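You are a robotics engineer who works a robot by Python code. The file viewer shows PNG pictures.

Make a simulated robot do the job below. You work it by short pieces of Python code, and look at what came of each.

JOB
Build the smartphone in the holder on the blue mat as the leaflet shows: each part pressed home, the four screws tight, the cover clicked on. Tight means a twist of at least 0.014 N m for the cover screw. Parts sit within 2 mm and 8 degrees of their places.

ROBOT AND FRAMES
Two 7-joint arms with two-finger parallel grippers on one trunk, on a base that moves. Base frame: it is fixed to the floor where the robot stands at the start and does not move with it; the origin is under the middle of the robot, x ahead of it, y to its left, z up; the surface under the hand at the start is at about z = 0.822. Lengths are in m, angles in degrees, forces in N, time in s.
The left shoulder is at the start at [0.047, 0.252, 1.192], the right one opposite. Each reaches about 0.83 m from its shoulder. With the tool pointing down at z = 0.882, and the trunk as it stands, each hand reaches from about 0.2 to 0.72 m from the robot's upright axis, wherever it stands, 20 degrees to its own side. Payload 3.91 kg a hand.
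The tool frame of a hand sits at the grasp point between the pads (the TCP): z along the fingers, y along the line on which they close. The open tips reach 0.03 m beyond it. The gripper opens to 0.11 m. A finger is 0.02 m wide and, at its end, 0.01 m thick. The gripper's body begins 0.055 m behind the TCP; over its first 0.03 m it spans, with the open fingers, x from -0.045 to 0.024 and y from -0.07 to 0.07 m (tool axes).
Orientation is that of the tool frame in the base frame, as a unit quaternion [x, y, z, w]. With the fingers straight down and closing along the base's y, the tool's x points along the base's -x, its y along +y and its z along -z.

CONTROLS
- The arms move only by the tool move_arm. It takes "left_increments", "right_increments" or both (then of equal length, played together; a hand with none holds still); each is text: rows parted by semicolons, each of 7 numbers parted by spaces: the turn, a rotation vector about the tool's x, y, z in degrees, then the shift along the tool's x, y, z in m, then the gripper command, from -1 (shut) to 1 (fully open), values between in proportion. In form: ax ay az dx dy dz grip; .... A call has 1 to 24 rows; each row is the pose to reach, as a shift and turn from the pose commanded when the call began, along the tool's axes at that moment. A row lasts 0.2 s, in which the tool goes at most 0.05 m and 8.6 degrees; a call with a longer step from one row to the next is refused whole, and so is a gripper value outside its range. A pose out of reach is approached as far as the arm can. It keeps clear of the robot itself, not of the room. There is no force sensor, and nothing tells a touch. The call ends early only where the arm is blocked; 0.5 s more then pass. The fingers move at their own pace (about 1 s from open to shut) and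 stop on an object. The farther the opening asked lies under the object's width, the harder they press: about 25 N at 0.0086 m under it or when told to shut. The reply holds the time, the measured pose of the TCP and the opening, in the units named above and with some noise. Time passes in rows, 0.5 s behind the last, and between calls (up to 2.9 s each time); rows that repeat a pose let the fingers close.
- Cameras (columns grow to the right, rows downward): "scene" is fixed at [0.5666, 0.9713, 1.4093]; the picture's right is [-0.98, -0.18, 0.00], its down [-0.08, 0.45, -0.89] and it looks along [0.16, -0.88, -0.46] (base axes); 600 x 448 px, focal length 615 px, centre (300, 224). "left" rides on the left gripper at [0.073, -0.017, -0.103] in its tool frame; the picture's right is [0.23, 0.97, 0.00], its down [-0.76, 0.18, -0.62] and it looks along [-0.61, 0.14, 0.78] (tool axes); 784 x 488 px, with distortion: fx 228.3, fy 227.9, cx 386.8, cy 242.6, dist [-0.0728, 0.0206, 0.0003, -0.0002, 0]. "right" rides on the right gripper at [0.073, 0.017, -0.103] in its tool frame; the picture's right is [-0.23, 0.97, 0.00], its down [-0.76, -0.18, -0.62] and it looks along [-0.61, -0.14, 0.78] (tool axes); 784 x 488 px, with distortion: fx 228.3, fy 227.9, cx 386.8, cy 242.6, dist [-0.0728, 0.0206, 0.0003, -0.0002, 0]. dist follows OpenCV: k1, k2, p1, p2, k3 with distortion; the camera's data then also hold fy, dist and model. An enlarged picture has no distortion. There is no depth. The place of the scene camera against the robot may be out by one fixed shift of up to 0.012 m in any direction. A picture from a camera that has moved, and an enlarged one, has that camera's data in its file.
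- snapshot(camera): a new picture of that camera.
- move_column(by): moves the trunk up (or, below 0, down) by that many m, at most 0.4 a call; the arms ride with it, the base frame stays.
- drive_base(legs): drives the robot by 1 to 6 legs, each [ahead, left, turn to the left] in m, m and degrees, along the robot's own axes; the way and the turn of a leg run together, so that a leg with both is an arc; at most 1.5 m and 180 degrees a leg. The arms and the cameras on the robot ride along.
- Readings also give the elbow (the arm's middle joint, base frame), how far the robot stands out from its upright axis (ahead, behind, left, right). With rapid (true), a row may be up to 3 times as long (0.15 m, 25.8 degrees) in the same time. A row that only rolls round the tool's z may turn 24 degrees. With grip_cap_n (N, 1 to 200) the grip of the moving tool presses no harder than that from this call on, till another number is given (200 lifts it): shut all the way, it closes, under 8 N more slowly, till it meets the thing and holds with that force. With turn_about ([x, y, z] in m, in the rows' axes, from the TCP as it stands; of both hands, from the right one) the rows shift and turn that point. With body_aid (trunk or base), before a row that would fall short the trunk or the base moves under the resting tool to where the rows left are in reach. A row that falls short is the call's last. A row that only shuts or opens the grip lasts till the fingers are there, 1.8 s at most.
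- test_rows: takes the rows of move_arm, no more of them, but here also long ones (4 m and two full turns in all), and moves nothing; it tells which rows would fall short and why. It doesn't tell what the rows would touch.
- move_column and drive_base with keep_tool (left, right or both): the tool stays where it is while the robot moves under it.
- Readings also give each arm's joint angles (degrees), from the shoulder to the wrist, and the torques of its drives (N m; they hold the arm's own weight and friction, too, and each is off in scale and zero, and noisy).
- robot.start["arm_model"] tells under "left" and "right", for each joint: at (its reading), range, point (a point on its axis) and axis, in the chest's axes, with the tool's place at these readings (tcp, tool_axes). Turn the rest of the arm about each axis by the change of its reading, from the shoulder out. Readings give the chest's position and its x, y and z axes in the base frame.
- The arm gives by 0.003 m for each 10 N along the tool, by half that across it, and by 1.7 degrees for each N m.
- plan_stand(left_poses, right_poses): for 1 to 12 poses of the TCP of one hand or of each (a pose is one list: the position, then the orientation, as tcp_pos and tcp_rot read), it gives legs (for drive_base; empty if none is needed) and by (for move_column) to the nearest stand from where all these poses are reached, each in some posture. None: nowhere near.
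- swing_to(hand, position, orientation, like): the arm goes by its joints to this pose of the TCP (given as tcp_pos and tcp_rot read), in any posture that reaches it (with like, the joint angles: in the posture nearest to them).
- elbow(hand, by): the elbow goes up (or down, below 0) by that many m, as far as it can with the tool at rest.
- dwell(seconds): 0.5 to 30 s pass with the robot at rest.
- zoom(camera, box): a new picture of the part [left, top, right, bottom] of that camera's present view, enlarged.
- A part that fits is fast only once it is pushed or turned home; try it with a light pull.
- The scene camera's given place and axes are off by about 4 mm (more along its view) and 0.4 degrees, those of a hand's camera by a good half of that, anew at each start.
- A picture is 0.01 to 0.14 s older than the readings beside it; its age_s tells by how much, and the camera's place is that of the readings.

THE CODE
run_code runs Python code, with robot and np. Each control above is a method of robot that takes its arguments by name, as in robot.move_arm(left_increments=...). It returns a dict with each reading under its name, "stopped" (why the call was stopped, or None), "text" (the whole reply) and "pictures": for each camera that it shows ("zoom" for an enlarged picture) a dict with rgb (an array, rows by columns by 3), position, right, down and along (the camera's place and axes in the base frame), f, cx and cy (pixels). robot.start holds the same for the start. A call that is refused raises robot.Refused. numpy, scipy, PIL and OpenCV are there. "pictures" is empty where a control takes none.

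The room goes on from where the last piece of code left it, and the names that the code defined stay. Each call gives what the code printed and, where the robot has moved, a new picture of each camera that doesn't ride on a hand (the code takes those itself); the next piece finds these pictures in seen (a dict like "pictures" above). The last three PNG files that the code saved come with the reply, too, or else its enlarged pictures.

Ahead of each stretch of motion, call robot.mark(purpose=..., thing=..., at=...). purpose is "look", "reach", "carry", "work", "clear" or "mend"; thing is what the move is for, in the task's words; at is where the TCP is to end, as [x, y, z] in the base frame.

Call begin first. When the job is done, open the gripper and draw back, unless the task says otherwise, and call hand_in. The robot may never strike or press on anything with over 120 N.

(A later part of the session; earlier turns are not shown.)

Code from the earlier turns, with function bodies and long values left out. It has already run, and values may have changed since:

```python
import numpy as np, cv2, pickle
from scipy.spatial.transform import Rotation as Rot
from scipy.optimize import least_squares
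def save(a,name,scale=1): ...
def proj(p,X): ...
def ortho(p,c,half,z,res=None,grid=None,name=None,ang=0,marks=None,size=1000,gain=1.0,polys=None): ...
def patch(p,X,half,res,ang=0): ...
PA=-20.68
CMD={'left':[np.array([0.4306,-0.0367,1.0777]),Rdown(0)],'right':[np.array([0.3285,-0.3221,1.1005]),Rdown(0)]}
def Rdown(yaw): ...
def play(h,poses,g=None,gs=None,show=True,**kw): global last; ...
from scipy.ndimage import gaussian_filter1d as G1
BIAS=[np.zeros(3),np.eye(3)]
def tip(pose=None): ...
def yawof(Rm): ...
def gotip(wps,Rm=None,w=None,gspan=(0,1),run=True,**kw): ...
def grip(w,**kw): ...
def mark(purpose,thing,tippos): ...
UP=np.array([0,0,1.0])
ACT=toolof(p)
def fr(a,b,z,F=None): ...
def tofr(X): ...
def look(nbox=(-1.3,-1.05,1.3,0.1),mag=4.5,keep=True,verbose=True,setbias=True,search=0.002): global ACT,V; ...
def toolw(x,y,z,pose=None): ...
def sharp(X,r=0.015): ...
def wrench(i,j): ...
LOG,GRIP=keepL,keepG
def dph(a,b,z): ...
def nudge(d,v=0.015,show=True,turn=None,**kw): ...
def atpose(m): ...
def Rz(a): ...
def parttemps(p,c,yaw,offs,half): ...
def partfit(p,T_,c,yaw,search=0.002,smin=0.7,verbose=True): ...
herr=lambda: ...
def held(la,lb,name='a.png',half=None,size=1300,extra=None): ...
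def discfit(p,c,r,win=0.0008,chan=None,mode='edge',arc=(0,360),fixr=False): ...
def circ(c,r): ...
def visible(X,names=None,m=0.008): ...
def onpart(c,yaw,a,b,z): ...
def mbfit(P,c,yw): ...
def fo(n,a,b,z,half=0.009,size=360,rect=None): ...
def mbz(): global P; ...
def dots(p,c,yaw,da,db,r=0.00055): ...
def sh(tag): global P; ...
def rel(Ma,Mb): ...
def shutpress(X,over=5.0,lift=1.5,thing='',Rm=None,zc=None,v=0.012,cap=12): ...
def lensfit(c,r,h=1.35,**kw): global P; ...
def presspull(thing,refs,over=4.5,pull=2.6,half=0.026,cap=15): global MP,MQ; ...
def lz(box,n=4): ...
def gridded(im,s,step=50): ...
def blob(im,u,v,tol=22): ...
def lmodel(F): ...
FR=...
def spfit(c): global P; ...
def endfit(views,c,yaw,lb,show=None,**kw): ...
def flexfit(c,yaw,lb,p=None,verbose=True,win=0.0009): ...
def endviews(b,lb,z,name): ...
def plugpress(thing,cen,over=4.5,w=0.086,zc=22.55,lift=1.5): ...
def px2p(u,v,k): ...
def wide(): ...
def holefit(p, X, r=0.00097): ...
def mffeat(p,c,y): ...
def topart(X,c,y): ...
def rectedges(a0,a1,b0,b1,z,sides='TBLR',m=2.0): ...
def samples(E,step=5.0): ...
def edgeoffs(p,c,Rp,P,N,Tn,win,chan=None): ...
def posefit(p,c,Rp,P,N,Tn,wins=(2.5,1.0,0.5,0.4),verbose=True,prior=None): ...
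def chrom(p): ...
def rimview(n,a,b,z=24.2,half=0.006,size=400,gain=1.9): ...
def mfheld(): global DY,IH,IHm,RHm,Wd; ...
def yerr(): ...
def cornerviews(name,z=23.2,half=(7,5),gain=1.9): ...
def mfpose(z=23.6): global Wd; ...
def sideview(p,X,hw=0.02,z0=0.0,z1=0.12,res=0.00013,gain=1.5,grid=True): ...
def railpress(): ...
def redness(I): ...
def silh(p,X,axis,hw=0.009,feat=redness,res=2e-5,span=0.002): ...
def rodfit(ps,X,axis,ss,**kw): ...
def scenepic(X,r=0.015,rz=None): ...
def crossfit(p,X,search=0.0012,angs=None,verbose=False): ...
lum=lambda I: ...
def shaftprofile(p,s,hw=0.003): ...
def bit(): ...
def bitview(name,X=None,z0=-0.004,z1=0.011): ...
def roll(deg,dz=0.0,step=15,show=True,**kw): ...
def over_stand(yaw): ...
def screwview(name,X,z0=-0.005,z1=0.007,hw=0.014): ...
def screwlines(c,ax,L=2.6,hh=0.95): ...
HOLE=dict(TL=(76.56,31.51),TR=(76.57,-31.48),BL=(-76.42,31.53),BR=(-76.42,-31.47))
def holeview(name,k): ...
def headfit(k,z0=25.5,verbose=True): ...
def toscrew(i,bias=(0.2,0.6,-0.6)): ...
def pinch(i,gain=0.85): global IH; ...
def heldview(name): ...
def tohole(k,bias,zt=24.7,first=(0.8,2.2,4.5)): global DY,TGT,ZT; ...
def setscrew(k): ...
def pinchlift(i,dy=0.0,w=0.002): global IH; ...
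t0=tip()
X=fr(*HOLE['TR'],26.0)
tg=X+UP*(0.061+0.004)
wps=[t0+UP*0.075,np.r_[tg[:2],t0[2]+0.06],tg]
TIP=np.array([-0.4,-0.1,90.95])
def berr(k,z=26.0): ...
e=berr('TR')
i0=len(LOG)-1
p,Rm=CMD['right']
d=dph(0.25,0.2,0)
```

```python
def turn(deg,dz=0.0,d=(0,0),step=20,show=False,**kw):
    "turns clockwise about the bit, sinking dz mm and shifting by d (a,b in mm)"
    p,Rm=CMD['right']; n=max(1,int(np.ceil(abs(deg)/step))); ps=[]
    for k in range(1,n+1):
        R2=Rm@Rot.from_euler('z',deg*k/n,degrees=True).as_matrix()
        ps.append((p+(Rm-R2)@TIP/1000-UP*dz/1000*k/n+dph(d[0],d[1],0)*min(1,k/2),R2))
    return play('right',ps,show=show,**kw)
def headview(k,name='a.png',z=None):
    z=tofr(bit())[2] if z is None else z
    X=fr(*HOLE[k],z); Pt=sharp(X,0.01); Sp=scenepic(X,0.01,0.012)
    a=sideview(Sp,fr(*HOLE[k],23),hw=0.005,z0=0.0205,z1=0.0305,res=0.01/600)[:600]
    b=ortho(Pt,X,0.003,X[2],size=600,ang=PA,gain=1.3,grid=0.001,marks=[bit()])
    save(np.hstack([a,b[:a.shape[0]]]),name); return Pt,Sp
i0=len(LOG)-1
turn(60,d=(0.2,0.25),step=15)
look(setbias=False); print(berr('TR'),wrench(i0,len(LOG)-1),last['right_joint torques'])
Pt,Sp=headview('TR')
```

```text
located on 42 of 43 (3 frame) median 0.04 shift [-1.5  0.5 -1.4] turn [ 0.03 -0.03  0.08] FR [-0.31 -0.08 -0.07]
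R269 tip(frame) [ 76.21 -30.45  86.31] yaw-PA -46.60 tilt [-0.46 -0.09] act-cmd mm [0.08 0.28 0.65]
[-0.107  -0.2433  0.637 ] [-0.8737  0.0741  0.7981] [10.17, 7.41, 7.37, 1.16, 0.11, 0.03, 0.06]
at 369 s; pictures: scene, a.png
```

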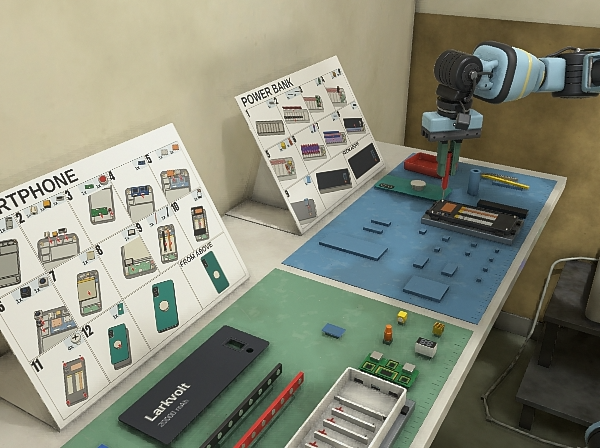

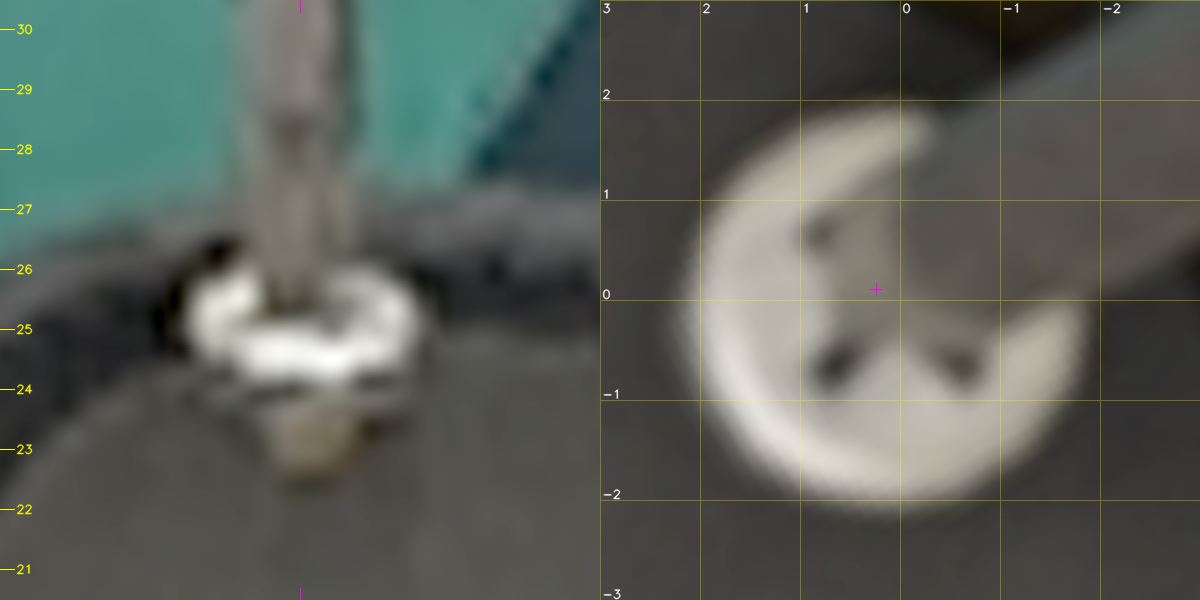

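```python
i0=len(LOG)-1
turn(120,dz=0.3,step=20)
look(setbias=False); print(berr('TR'),wrench(i0,len(LOG)-1),last['right_joint torques'],last['right_joint angles'])
Pt,Sp=headview('TR')
```

```text
located on 28 of 29 (1 frame) median 0.04 shift [-0.7  0.  -0.3] turn [-0.03 -0.1   0.  ] FR [-0.31 -0.08 -0.07]
R270 tip(frame) [ 77.31 -31.21  86.28] yaw-PA 193.28 tilt [-0.19  0.08] act-cmd mm [ 0.48 -0.4   0.92]
[-0.3188 -0.0468  0.6744] [-2.6875 -0.6275  1.2695] [9.79, 8.38, 7.29, 1.9, 0.02, -0.14, 0.09] [59.5, 61.0, -36.4, 110.6, -109.3, 103.2, 43.8]
at 370 s; pictures: scene, a.png
```

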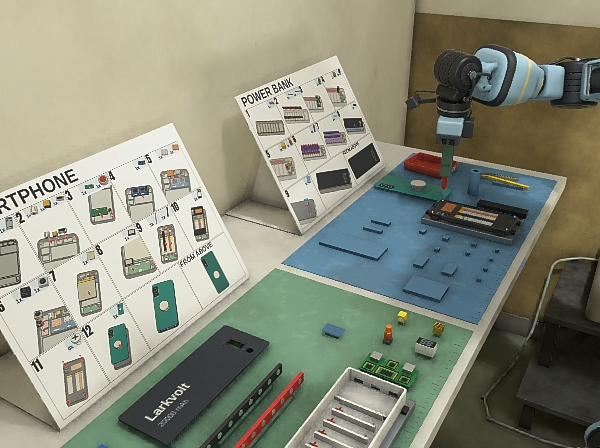

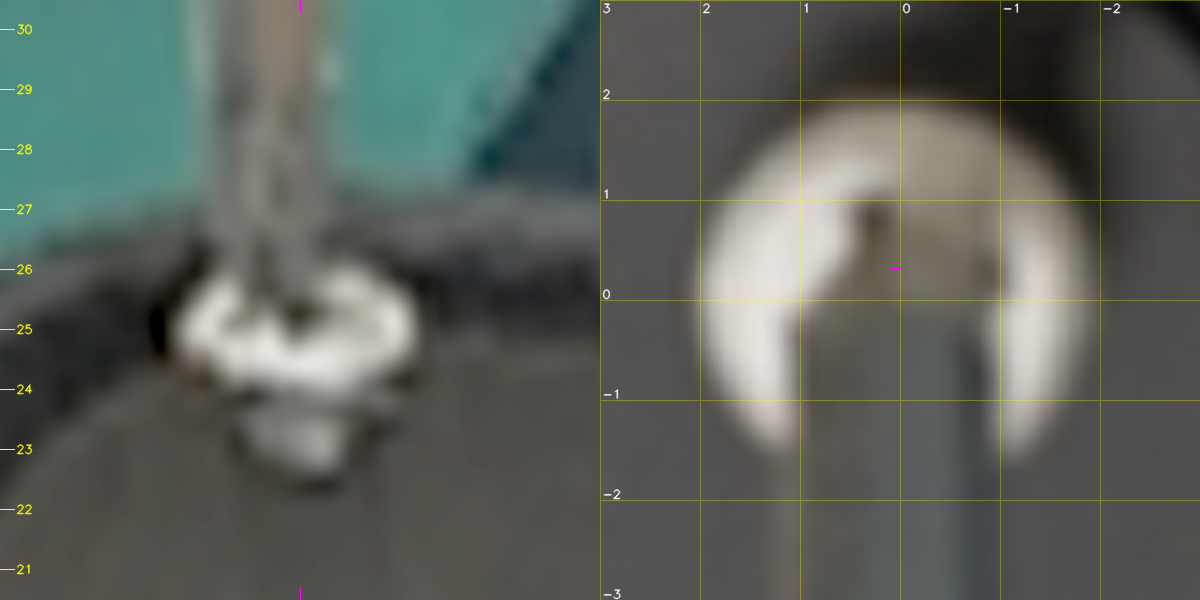

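```python
def room(): return last["right joints allow a turn about the tool's z of"]
print(room())
turn(room()[0]-12,dz=0.1,step=20)
look(setbias=False); print(berr('TR'),room(),last['right_joint angles'])
Pt,Sp=headview('TR','b.png')
def windback(lift=2.8,deg=None,step=23.5):
    p,Rm=CMD['right']; deg=deg or (-room()[1]-12); n=int(np.ceil(deg/step)); q=p+UP*lift/1000
    ps=[(p+UP*lift/1000*0.8,Rm),(q,Rm)]
    for k in range(1,n+1):
        R2=Rm@Rot.from_euler('z',-deg*k/n,degrees=True).as_matrix(); ps.append((q+(Rm-R2)@TIP/1000,R2))
    play('right',ps,show=False); return deg
print('yaw',yawof(ACT[1])-PA)
print(windback())
look(); print(berr('TR'),room(),last['right_joint angles'])
Pt,Sp=headview('TR','a.png',z=25.3)
```

```text
[130.0, -220.0]
located on 33 of 35 (2 frame) median 0.06 shift [-0.6 -1.2 -1.3] turn [ 0.02  0.   -0.04] FR [-0.36  0.04 -0.04]
R271 tip(frame) [ 76.29 -32.21  86.13] yaw-PA 75.12 tilt [-0.18  0.11] act-cmd mm [-0.1  -0.71  0.87]
[0.1159 0.5856 0.8245] [10.0, -330.0] [57.8, 60.0, -33.7, 110.7, -110.2, 104.6, 161.4]
yaw 75.11801299536206
318.0
located on 19 of 20 (3 frame) median 0.06 shift [0.2 0.5 0.3] turn [ 0.06  0.06 -0.01] FR [-0.39  0.06 -0.02]
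R272 tip(frame) [ 75.93 -31.26  87.77] yaw-PA 33.15 tilt [-0.08 -0.03] act-cmd mm [-0.06  0.04 -0.28]
[ 0.1904 -0.2866 -0.8223] [330.0, -20.0] [72.3, 66.8, -53.8, 110.8, -103.3, 95.1, -153.6]
at 376 s; pictures: scene, b.png, a.png
```

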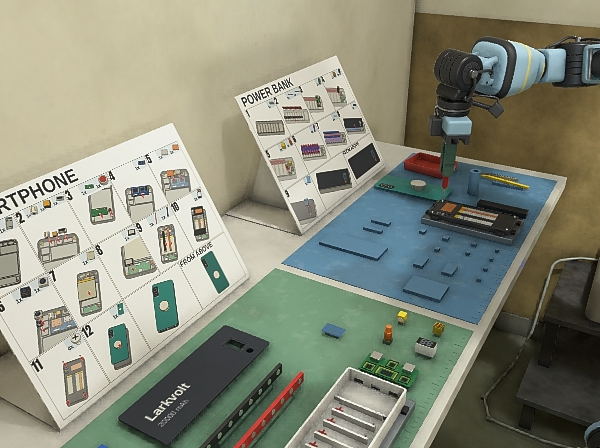

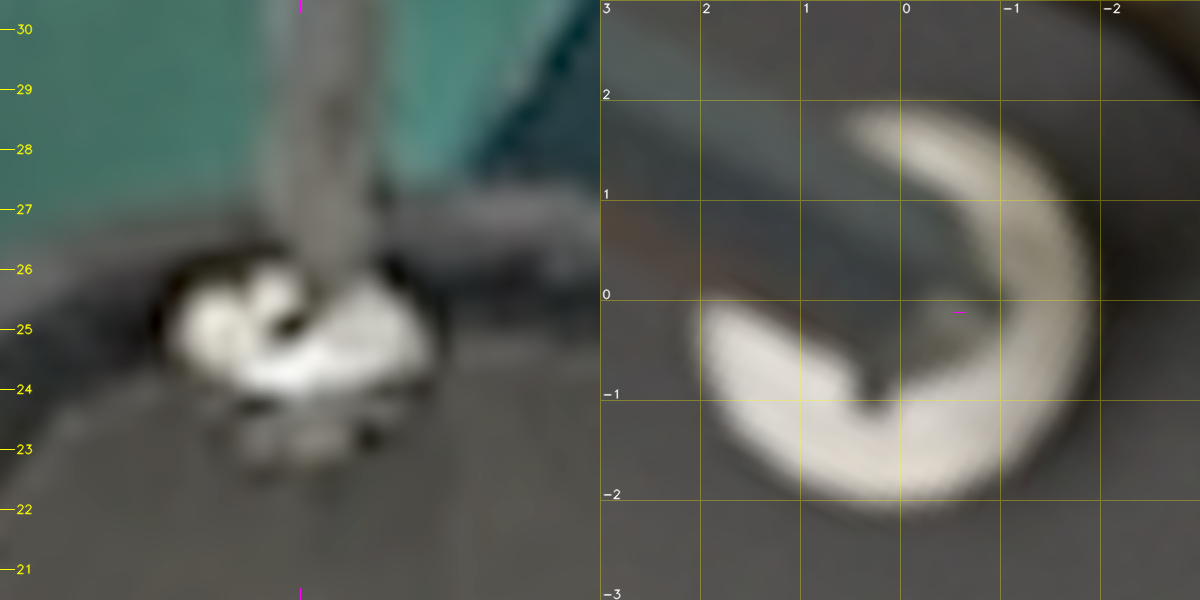

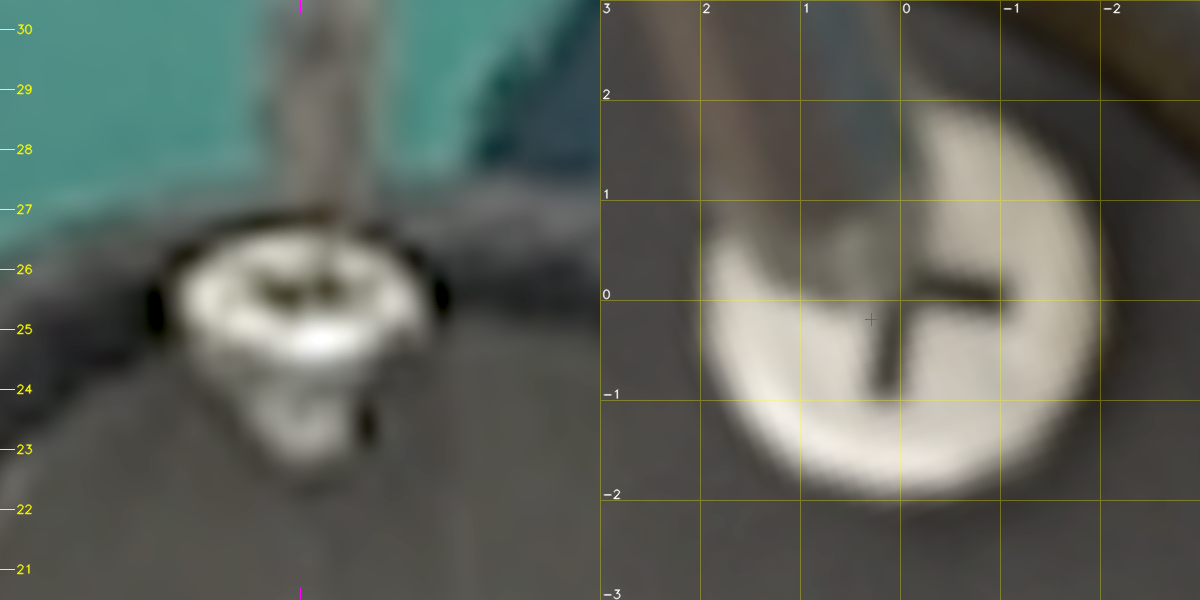

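```python
def stroke(k,zhead,deg=None,over=1.5,step=22,gain=0.7,**kw):
    "lands the bit (from the last look) on a head at zhead and turns clockwise"
    e=berr(k,zhead); p,Rm=CMD['right']; deg=deg or (room()[0]-12); n=int(np.ceil(deg/step))
    lat=dph(e[0],e[1],0)*gain; dz=(e[2]-over)/1000
    ps=[(p+lat+UP*dz*0.45,Rm),(p+lat+UP*dz,Rm)]; q=ps[-1][0]
    for j in range(1,n+1):
        R2=Rm@Rot.from_euler('z',deg*j/n,degrees=True).as_matrix(); ps.append((q+(Rm-R2)@TIP/1000-UP*0.00035*deg/360*j/n,R2))
    play('right',ps,show=False,**kw); return deg
i0=len(LOG)-1
print(stroke('TR',25.65))
look(setbias=False); print(berr('TR'),room(),wrench(i0,len(LOG)-1))
Pt,Sp=headview('TR','a.png')
cornerviews('b.png',z=26.0)
```

```text
318.0
located on 33 of 36 (3 frame) median 0.03 shift [-0.3 -1.  -0.5] turn [ 0.01  0.13 -0.03] FR [-0.34  0.04 -0.02]
R273 tip(frame) [ 76.06 -32.    85.7 ] yaw-PA 75.21 tilt [ 0.12 -0.19] act-cmd mm [-0.4  -0.33  0.63]
[ 0.1614 -0.0273  1.2434] [10.0, -330.0] [-3.1734 -0.3812 -2.2008]
at 380 s; pictures: scene, a.png, b.png
```

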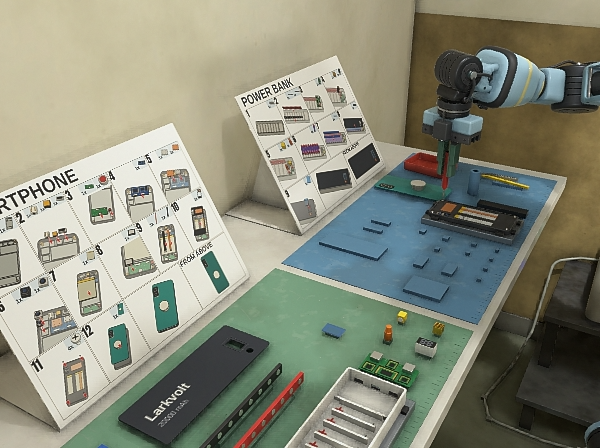

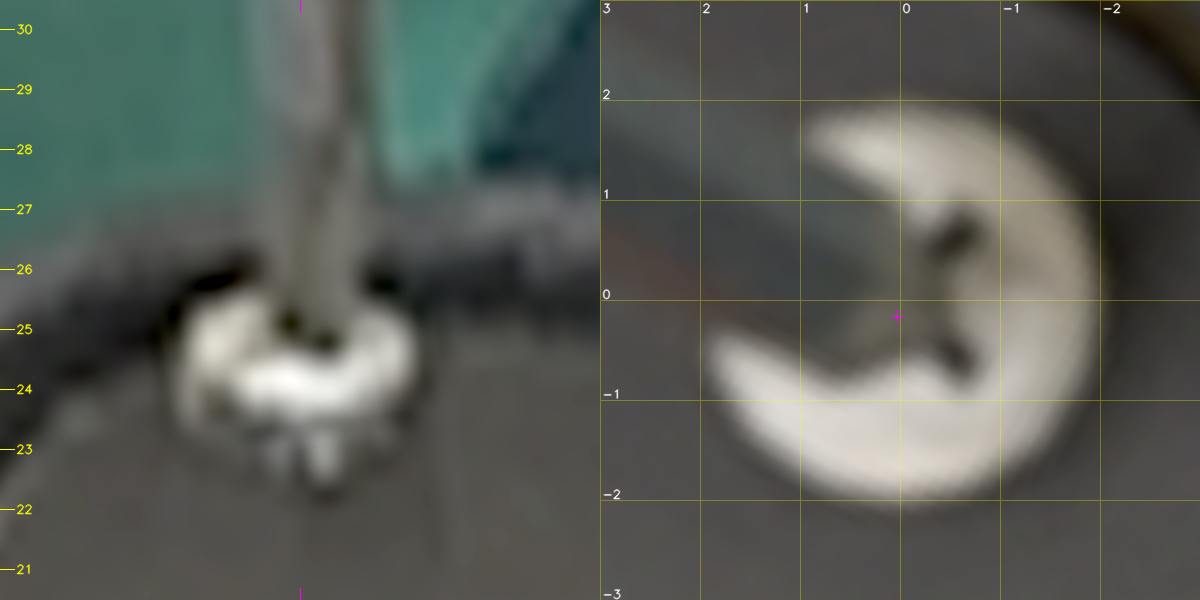

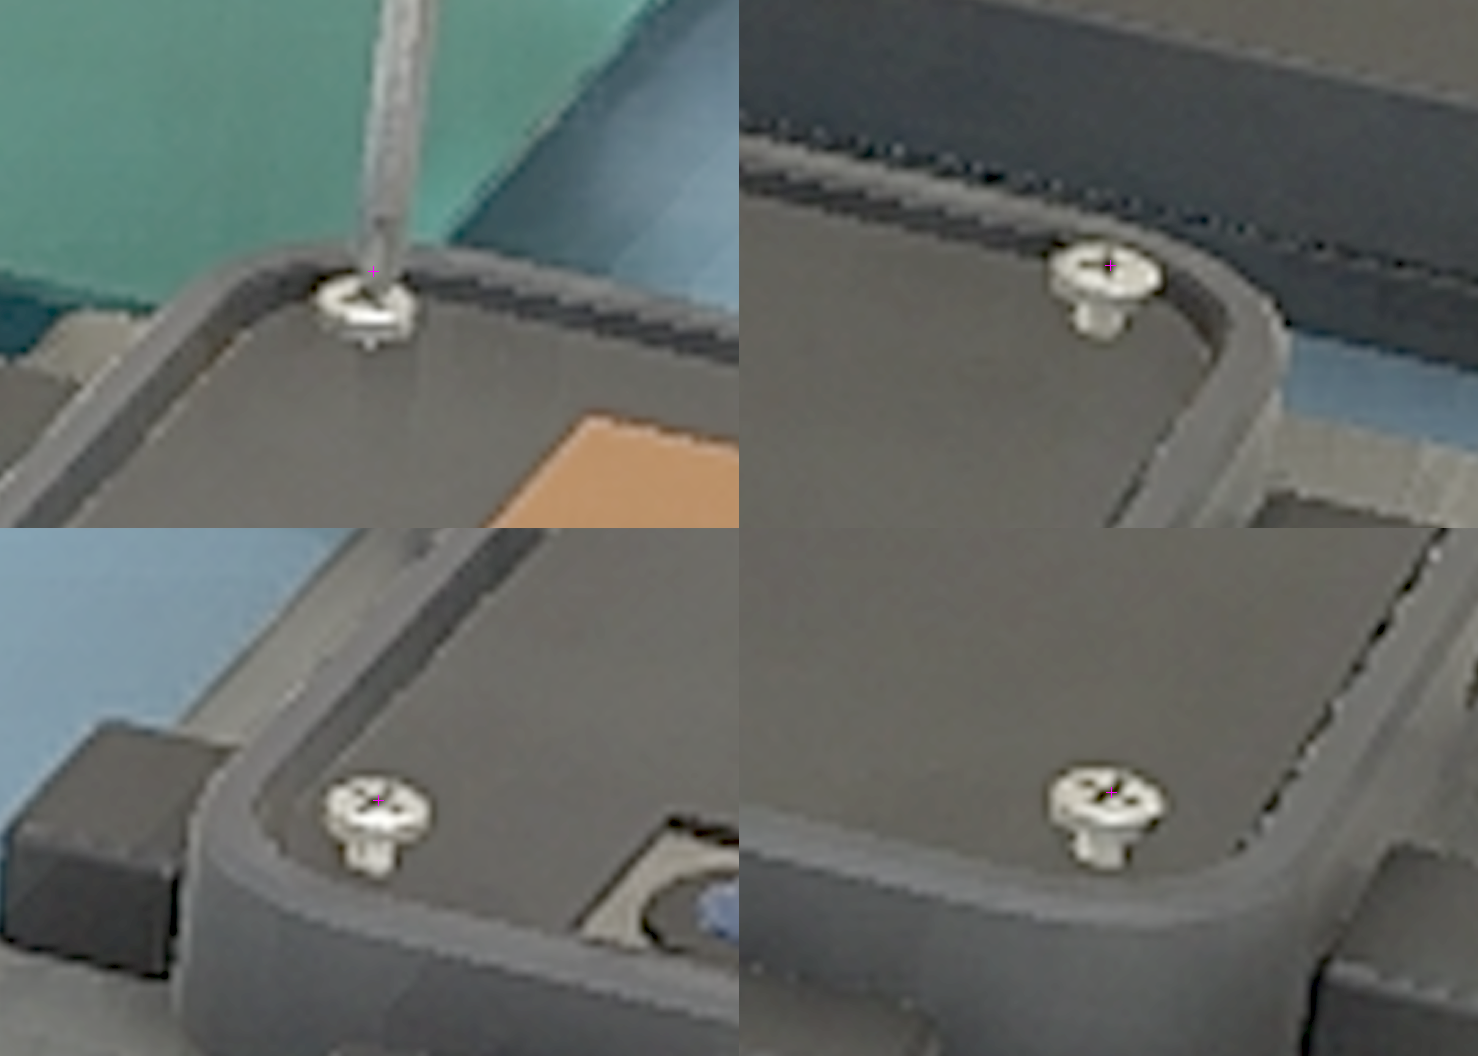

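```python
def crossangle(k,z,p=None):
    "angle of the cross's arms from the parts of them that the bit leaves free"
    X=fr(*HOLE[k],z); p=p or sharp(X,0.008); res=2e-5; I,_=patch(p,X,0.003,res); I=cv2.GaussianBlur(I.astype(np.float32).mean(2),(0,0),2); n=I.shape[0]//2
    d=X-p['position']; away=np.degrees(np.arctan2(d[1],d[0]))
    # the head's outline on the near side gives its centre
    th=np.radians(away+180+np.linspace(-115,115,47)); rs=np.arange(0.0012,0.0028,res); pts=[]
    for t in th:
        g=cv2.remap(I,(n-rs*np.sin(t)/res).astype(np.float32)[None],(n-rs*np.cos(t)/res).astype(np.float32)[None],cv2.INTER_LINEAR)[0]
        r=rs[G1(g,3,order=1).argmin()]; pts.append((r*np.cos(t),r*np.sin(t)))
    pts=np.array(pts)*1000; c=least_squares(lambda x:np.hypot(*(pts-x).T)-2.0,[0,0],loss='cauchy',f_scale=0.05).x
    c=c+0.12*np.array([np.cos(np.radians(away)),np.sin(np.radians(away))])
    an=np.arange(-125,125.1,1.0)+away+180; rr=np.linspace(0.75,1.05,6)[:,None]; t=np.radians(an)[None]
    g=cv2.remap(I,(n-(c[1]+rr*np.sin(t))/1000/res).astype(np.float32),(n-(c[0]+rr*np.cos(t))/1000/res).astype(np.float32),cv2.INTER_LINEAR).mean(0)
    dk=G1(g,14)-G1(g,4); sc=[sum(max(np.interp(x,an,dk,left=0,right=0),0)**2 for x in PA+a0+90*np.arange(-8,9)) for a0 in range(90)]
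    return int(np.argmax(sc)),c
def cycle(k,zhead,deg=None,**kw):
    windback(); look(verbose=False); e=berr(k,zhead); a0=crossangle(k,zhead)[0]
    d=stroke(k,zhead,deg=deg,**kw); look(setbias=False,verbose=False); z=tofr(bit())[2]; a1=crossangle(k,z)[0]
    print(k,'hover err',e.round(2),'cross',a0,'->',a1,'stroke',d,'lag mod 90: %.0f'%((a1-a0+d+45)%90-45),'bit err',berr(k,z)[:2].round(2),'z %.2f'%z,'over %.2f'%((ACT[0]-CMD['right'][0])[2]*1000),'FR',FR.round(2))
    return z
print(crossangle('TR',24.76))
z=cycle('TR',25.2)
Pt,Sp=headview('TR','a.png')
```

```text
(44, array([0.1212, 0.0756]))
TR hover err [-0.33  0.41 -1.37] cross 46 -> 4 stroke 318.0 lag mod 90: 6 bit err [ 0.2  -0.03] z 24.57 over 0.83 FR [-0.32  0.07  0.  ]
at 387 s; pictures: scene, a.png
```

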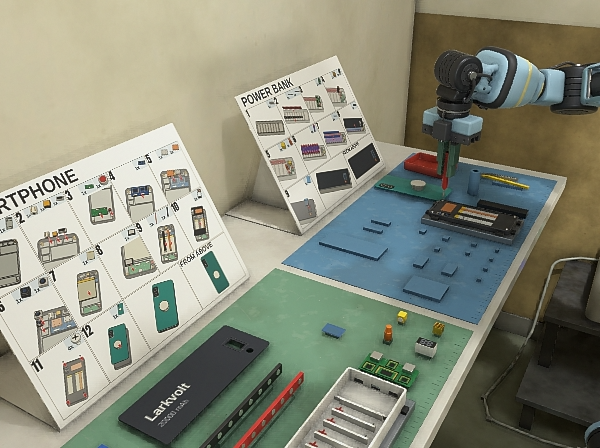

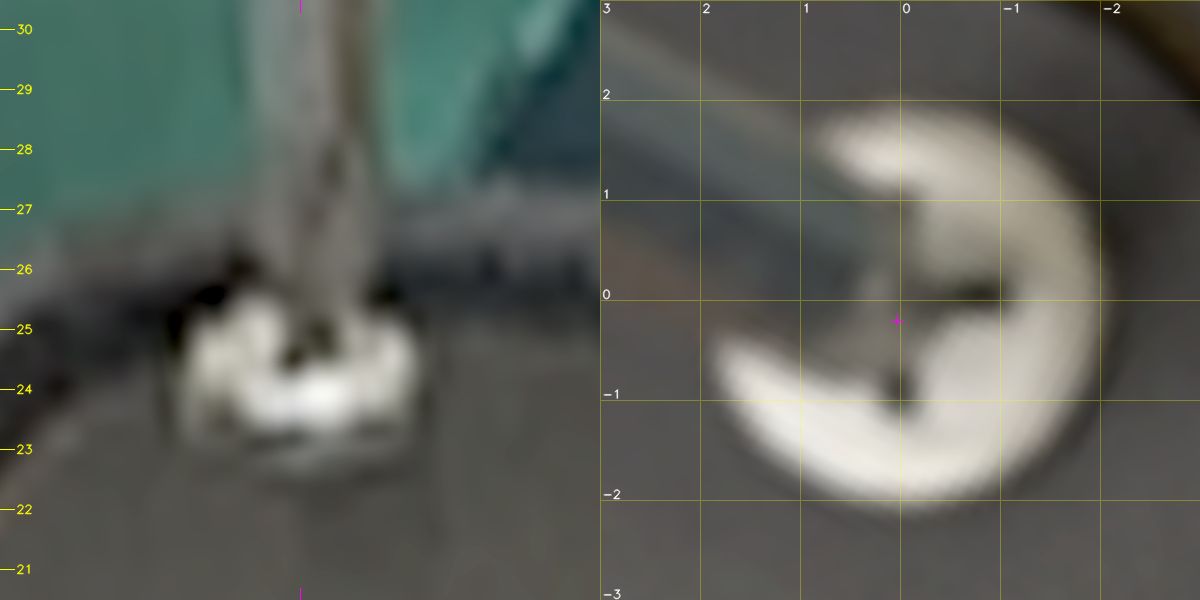

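```python
z=cycle('TR',24.95)
Pt,Sp=headview('TR','a.png')
```

```text
TR hover err [ 0.18 -0.4  -0.76] cross 1 -> 39 stroke 318.0 lag mod 90: -4 bit err [0.43 0.22] z 24.28 over 0.30 FR [-0.3   0.09  0.01]
at 395 s; pictures: scene, a.png
```

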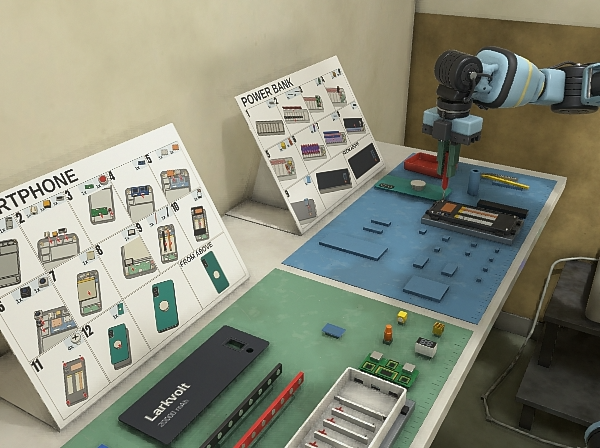

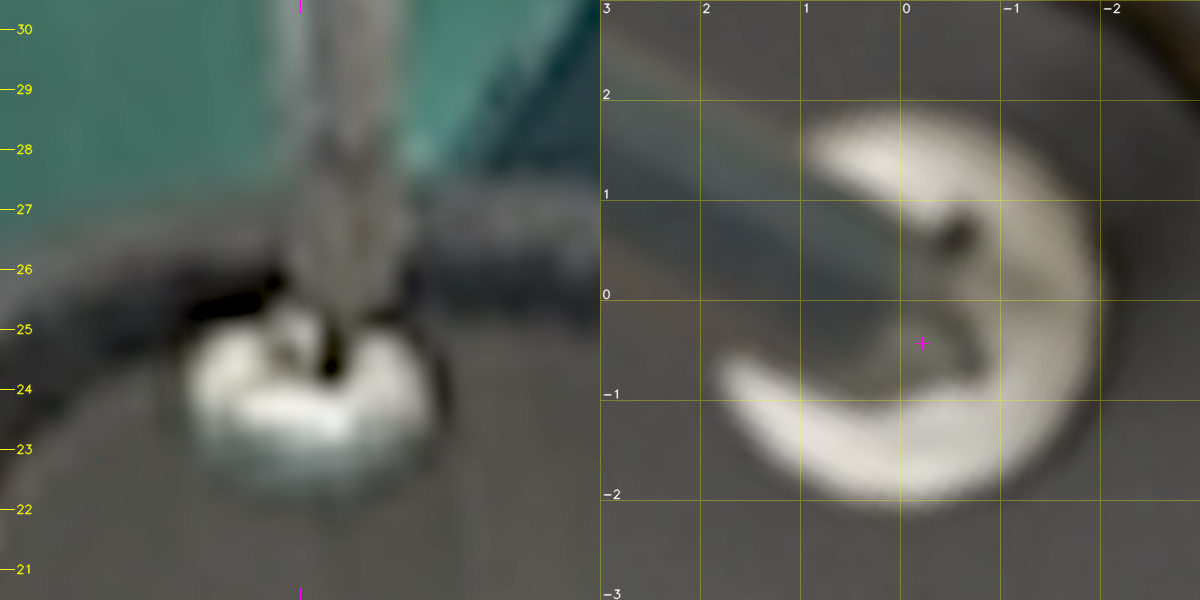

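```python
def capphase():
    "turn of the handle's 12-sided cap in the hand (mod 30), from its far outline; also its centre"
    X=toolw(1.0,0,-19.9); p=sharp(X,0.012); res=2.5e-5; n=360; g=np.arange(-n,n+1)*res*1000
    A,B=np.meshgrid(g,g,indexing='ij'); P=X+(A[...,None]*ACT[1][:,0]+B[...,None]*ACT[1][:,1])/1000; uv=proj(p,P).astype(np.float32)
    return cv2.remap(p['rgb'],uv[...,0],uv[...,1],cv2.INTER_CUBIC)
CAP0=capphase()
ANG={'TR':[296,305,312,322]}
z=cycle('TR',24.6,deg=106,grip_cap_n=3.5); print(last['right_width'])
Pt,Sp=headview('TR','a.png')
save(np.hstack([CAP0,capphase()]),'b.png')
```

```text
TR hover err [-0.41  0.09 -2.11] cross 52 -> 33 stroke 106 lag mod 90: -3 bit err [0.58 0.05] z 23.18 over 0.12 FR [-0.18  0.07  0.01]
0.0121
at 400 s; pictures: scene, a.png, b.png
```

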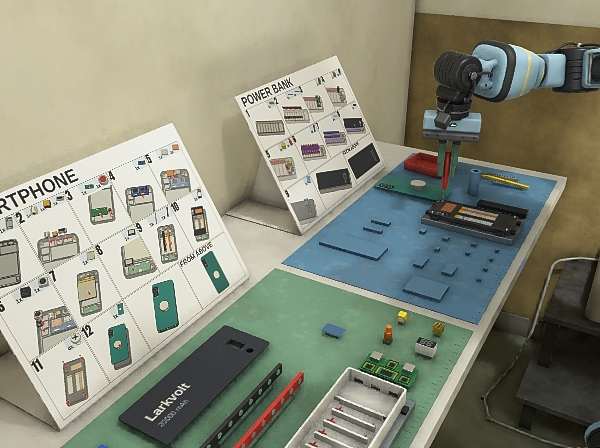

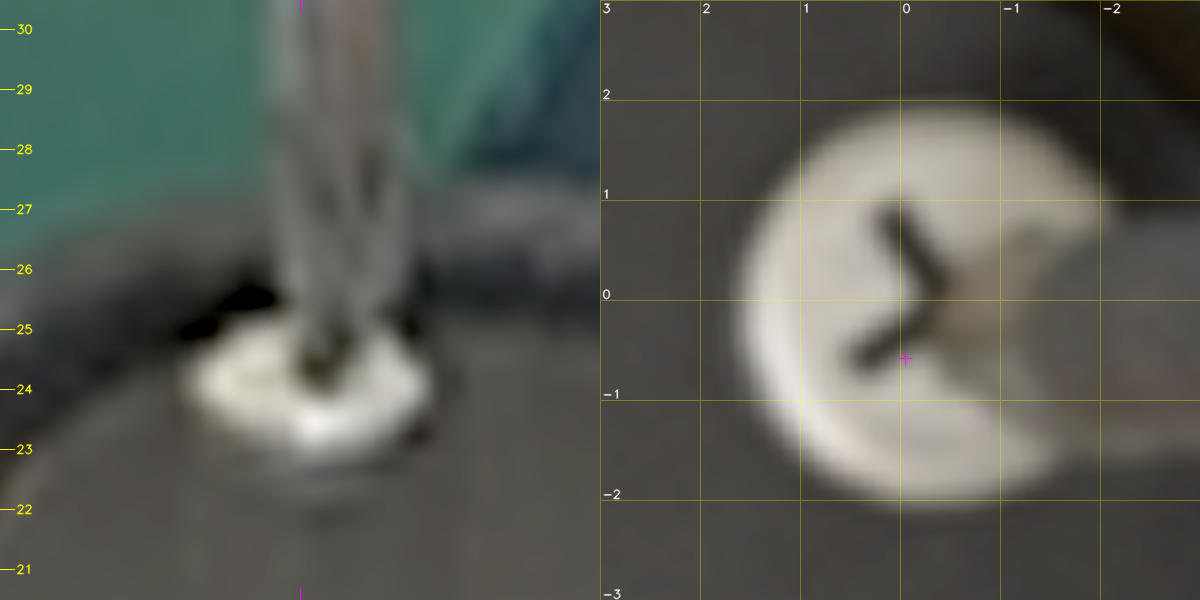

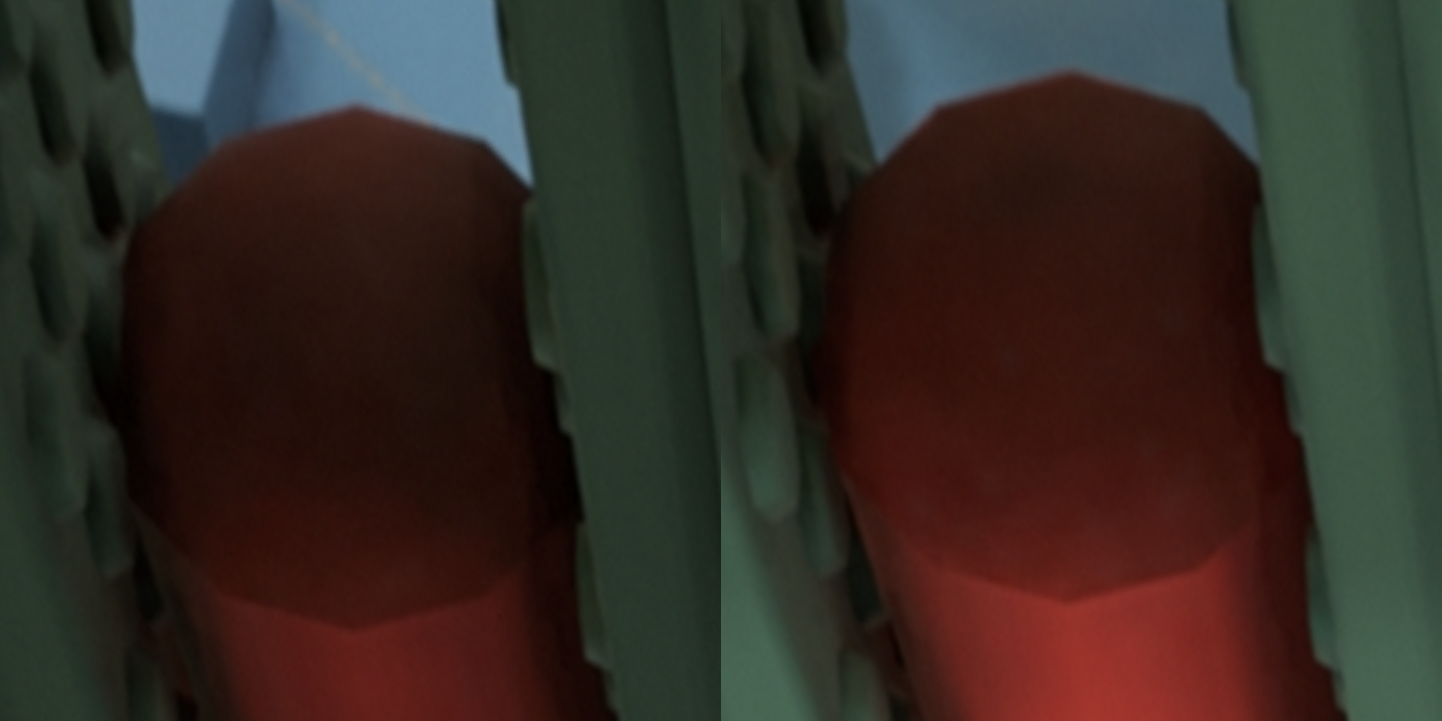

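```python
TIP=np.array([-0.4,-0.1,89.95]); ANG['TR'].append(109)
def more(k,deg,dz=0.0,d=(0,0),step=18,pic=True,**kw):
    a0=crossangle(k,tofr(bit())[2])[0]; i0=len(LOG)-1
    turn(deg,dz=dz,d=d,step=step,**kw); look(setbias=False,verbose=False); z=tofr(bit())[2]; a1=crossangle(k,z)[0]
    print(k,'cross',a0,'->',a1,'turned',deg,'lag mod 90: %.0f'%((a1-a0+deg+45)%90-45),'bit err',berr(k,z)[:2].round(2),'z %.2f'%z,'over %.2f'%((ACT[0]-CMD['right'][0])[2]*1000),'w',last['right_width'],'room',room(),'tq',last['right_joint torques'][-1])
    if pic: headview(k,'a.png')
CAP0=capphase()
p,Rm=CMD['right']; play('right',[(p,Rm),(p-UP*0.0009,Rm)],show=False,grip_cap_n=9)
more('TR',100,dz=0.1,d=(0.25,0))
save(np.hstack([CAP0,capphase()]),'b.png')
```

```text
TR cross 33 -> 49 turned 100 lag mod 90: 26 bit err [-0.46 -0.15] z 24.32 over 1.26 w 0.0116 room [120.0, -220.0] tq 0.12
at 403 s; pictures: scene, a.png, b.png
```

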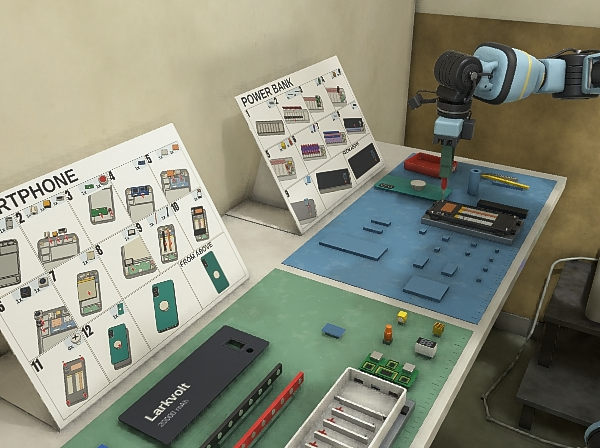

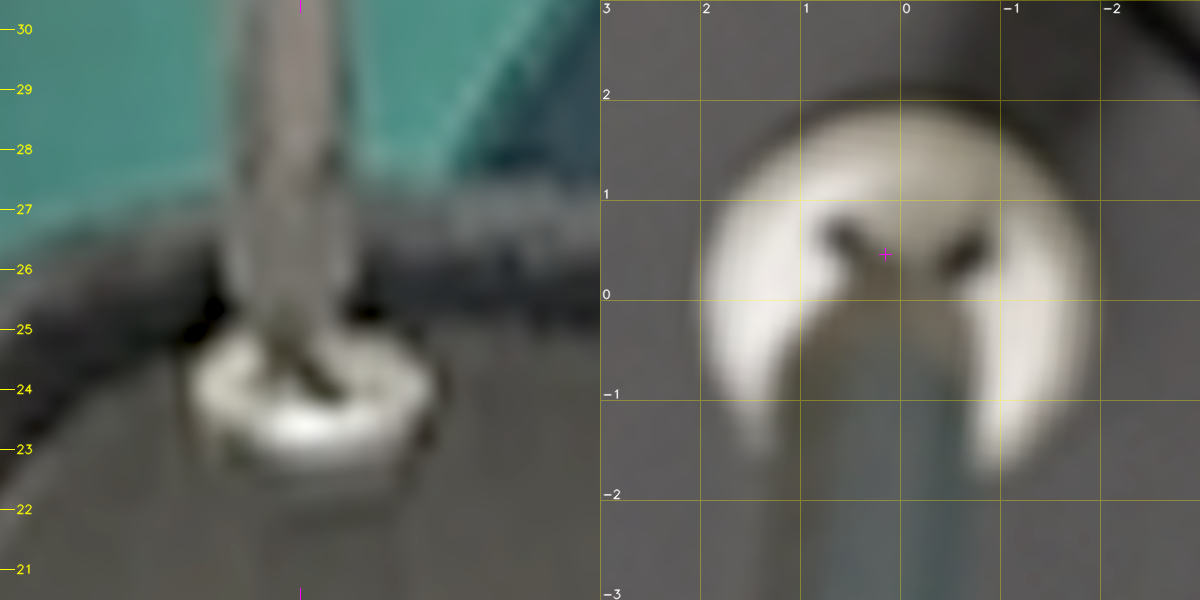

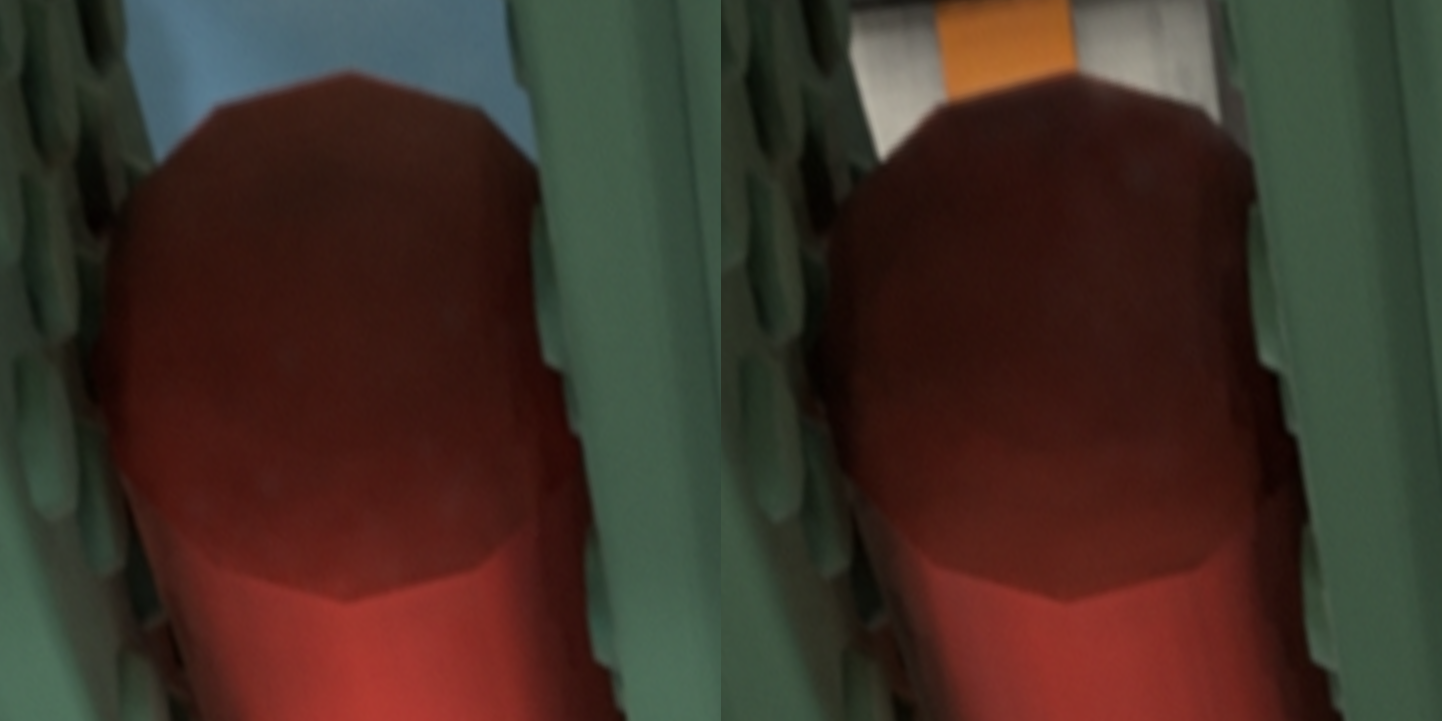

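```python
ANG['TR'].append(74)
CAP0=capphase(); i0=len(LOG)-1
p,Rm=CMD['right']; play('right',[(p-UP*0.0007,Rm),(p-UP*0.0015,Rm)],show=False,grip_cap_n=14)
print(wrench(i0,len(LOG)-1))
look(setbias=False,verbose=False)
more('TR',30,step=10)
save(np.hstack([CAP0,capphase()]),'b.png')
```

```text
[ 1.4235 -0.2515 -4.0495]
TR cross 50 -> 45 turned 30 lag mod 90: 25 bit err [-1.01 -0.23] z 24.24 over 2.68 w 0.0115 room [90.0, -250.0] tq 0.13
at 404 s; pictures: scene, a.png, b.png
```

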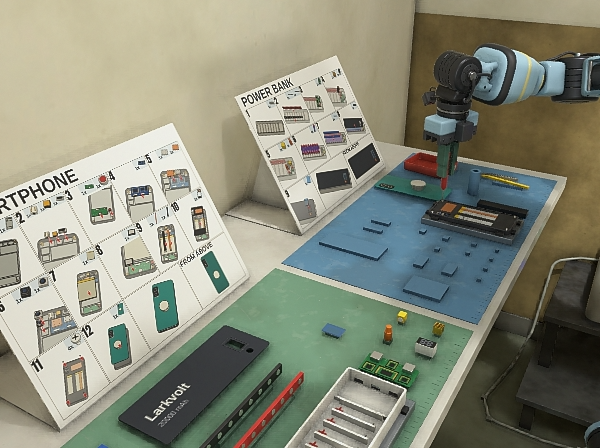

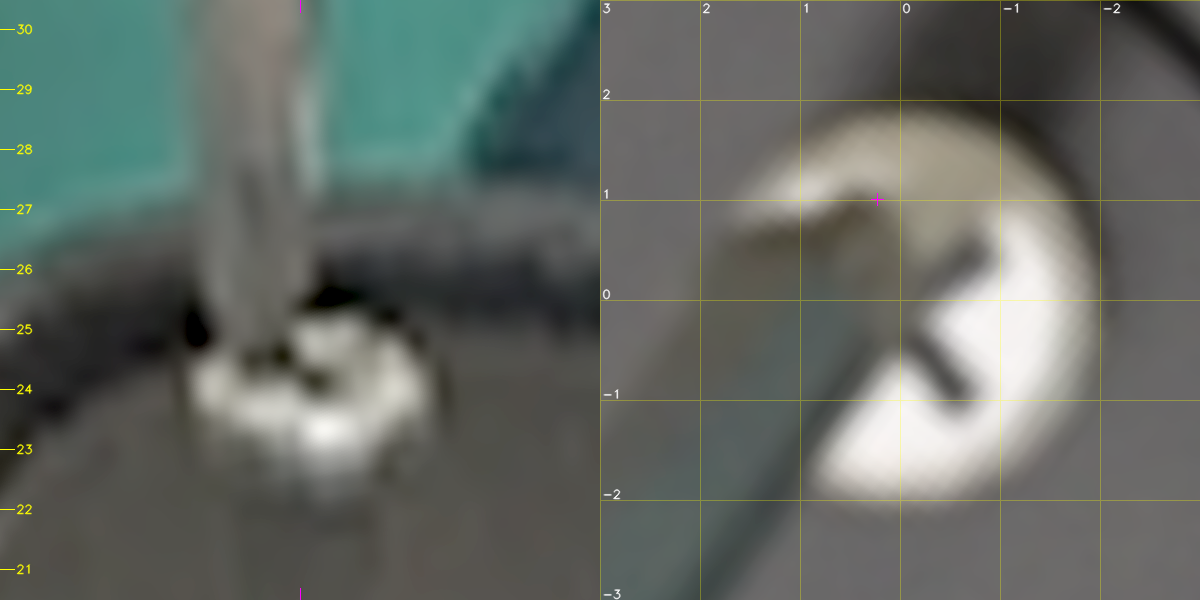

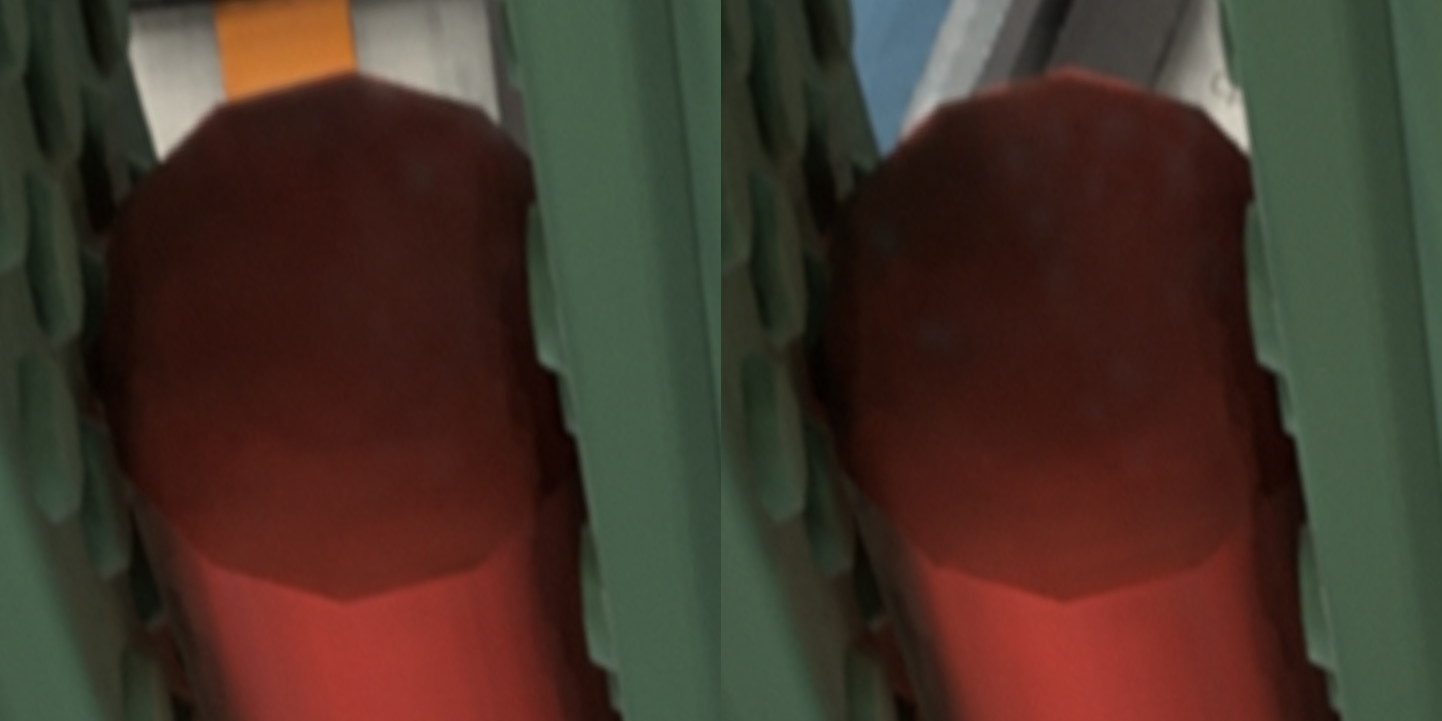

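```python
ANG['TR'].append(5)
r=robot.snapshot(camera='left'); print([k for k in r if k!='pictures']); print(r['text'][:600])
for l in LOG[-16:]: print(l['r']['clock'],l['r']['right_joint torques'],l['r']['right_joint angles'][-1])
```

```text
['stopped', 'text', 'taken']
taken
367.3 [10.03, 7.32, 7.34, 1.02, -0.03, -0.15, 0.02] -134.1
368.5 [10.17, 7.41, 7.37, 1.16, 0.11, 0.03, 0.06] -74.9
370.3 [9.79, 8.38, 7.29, 1.9, 0.02, -0.14, 0.09] 43.8
372.0 [10.05, 8.54, 6.79, 2.03, 0.17, -0.23, 0.05] 161.4
375.8 [10.88, 7.57, 8.61, 1.04, 0.23, -0.11, 0.02] -153.6
379.6 [9.59, 8.19, 6.58, 1.57, -0.01, -0.09, 0.06] 161.0
383.4 [11.19, 7.36, 8.13, 1.23, 0.11, -0.02, -0.03] -153.5
387.3 [9.93, 9.02, 6.93, 2.07, 0.08, -0.02, 0.1] 161.1
390.9 [11.42, 6.71, 8.37, 1.0, 0.11, -0.07, 0.09] -153.7
394.9 [10.05, 8.92, 6.95, 2.33, 0.04, -0.04, 0.09] 161.1
398.5 [11.9, 7.62, 8.39, 1.13, 0.15, -0.06, 0.06] -153.8
400.4 [10.85, 7.31, 7.28, 1.14, 0.01, 0.06, 0.1] -47.9
400.9 [9.21, 6.3, 6.39, 0.85, 0.03, -0.26, 0.08] -47.9
402.5 [9.29, 7.36, 6.79, 1.54, 0.03, -0.07, 0.12] 51.1
403.0 [8.33, 6.95, 5.54, 0.82, -0.04, -0.16, -0.01] 50.9
404.0 [8.65, 7.35, 6.26, 1.16, -0.04, -0.07, 0.13] 80.4
at 404 s; pictures: none, as the robot has not moved
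```

```python
p,Rm=CMD['right']; play('right',[(p+UP*0.0025,Rm),(p+UP*0.0042+dph(-0.5,-0.1,0),Rm)],show=False,grip_cap_n=5.5)
look(); e=berr('TR',24.25); print(e,last['right_width'])
CAP0=capphase(); B0=BIAS[0].copy(); i0=len(LOG)-1
p,Rm=CMD['right']; lat=dph(e[0],e[1],0)*0.7
play('right',[(p+lat+UP*(e[2]*0.6)/1000,Rm),(p+lat+UP*(e[2]-1.0)/1000+dph(-0.15,0,0),Rm),(p+lat+UP*(e[2]-2.5)/1000+dph(-0.45,0,0),Rm)],show=False)
look(setbias=False); print(berr('TR',24.25),last['right_width'],wrench(i0,len(LOG)-1))
CAP1=capphase(); save(np.hstack([CAP0,CAP1]),'b.png'); Pt,Sp=headview('TR','a.png',z=24.25)
```

```text
located on 40 of 40 (0 frame) median 0.06 shift [ 0.9 -0.4 -0.9] turn [-0.06  0.02 -0.01] FR [-0.18  0.07  0.01]
R283 tip(frame) [ 76.27 -32.19  85.06] yaw-PA 157.03 tilt [-0.15 -0.16] act-cmd mm [ 0.01 -0.55 -0.65]
[ 0.4129  0.5497 -0.8618] 0.0117
located on 40 of 40 (0 frame) median 0.05 shift [ 1.5 -0.8  0. ] turn [-0.11  0.02  0.02] FR [-0.18  0.07  0.01]
R284 tip(frame) [ 76.25 -31.77  84.16] yaw-PA 157.11 tilt [-0.31 -0.26] act-cmd mm [ 0.1  -0.49  1.81]
[0.2805 0.2465 0.0385] 0.0117 [ 1.2927  2.1624 -5.2766]
at 406 s; pictures: scene, b.png, a.png
```

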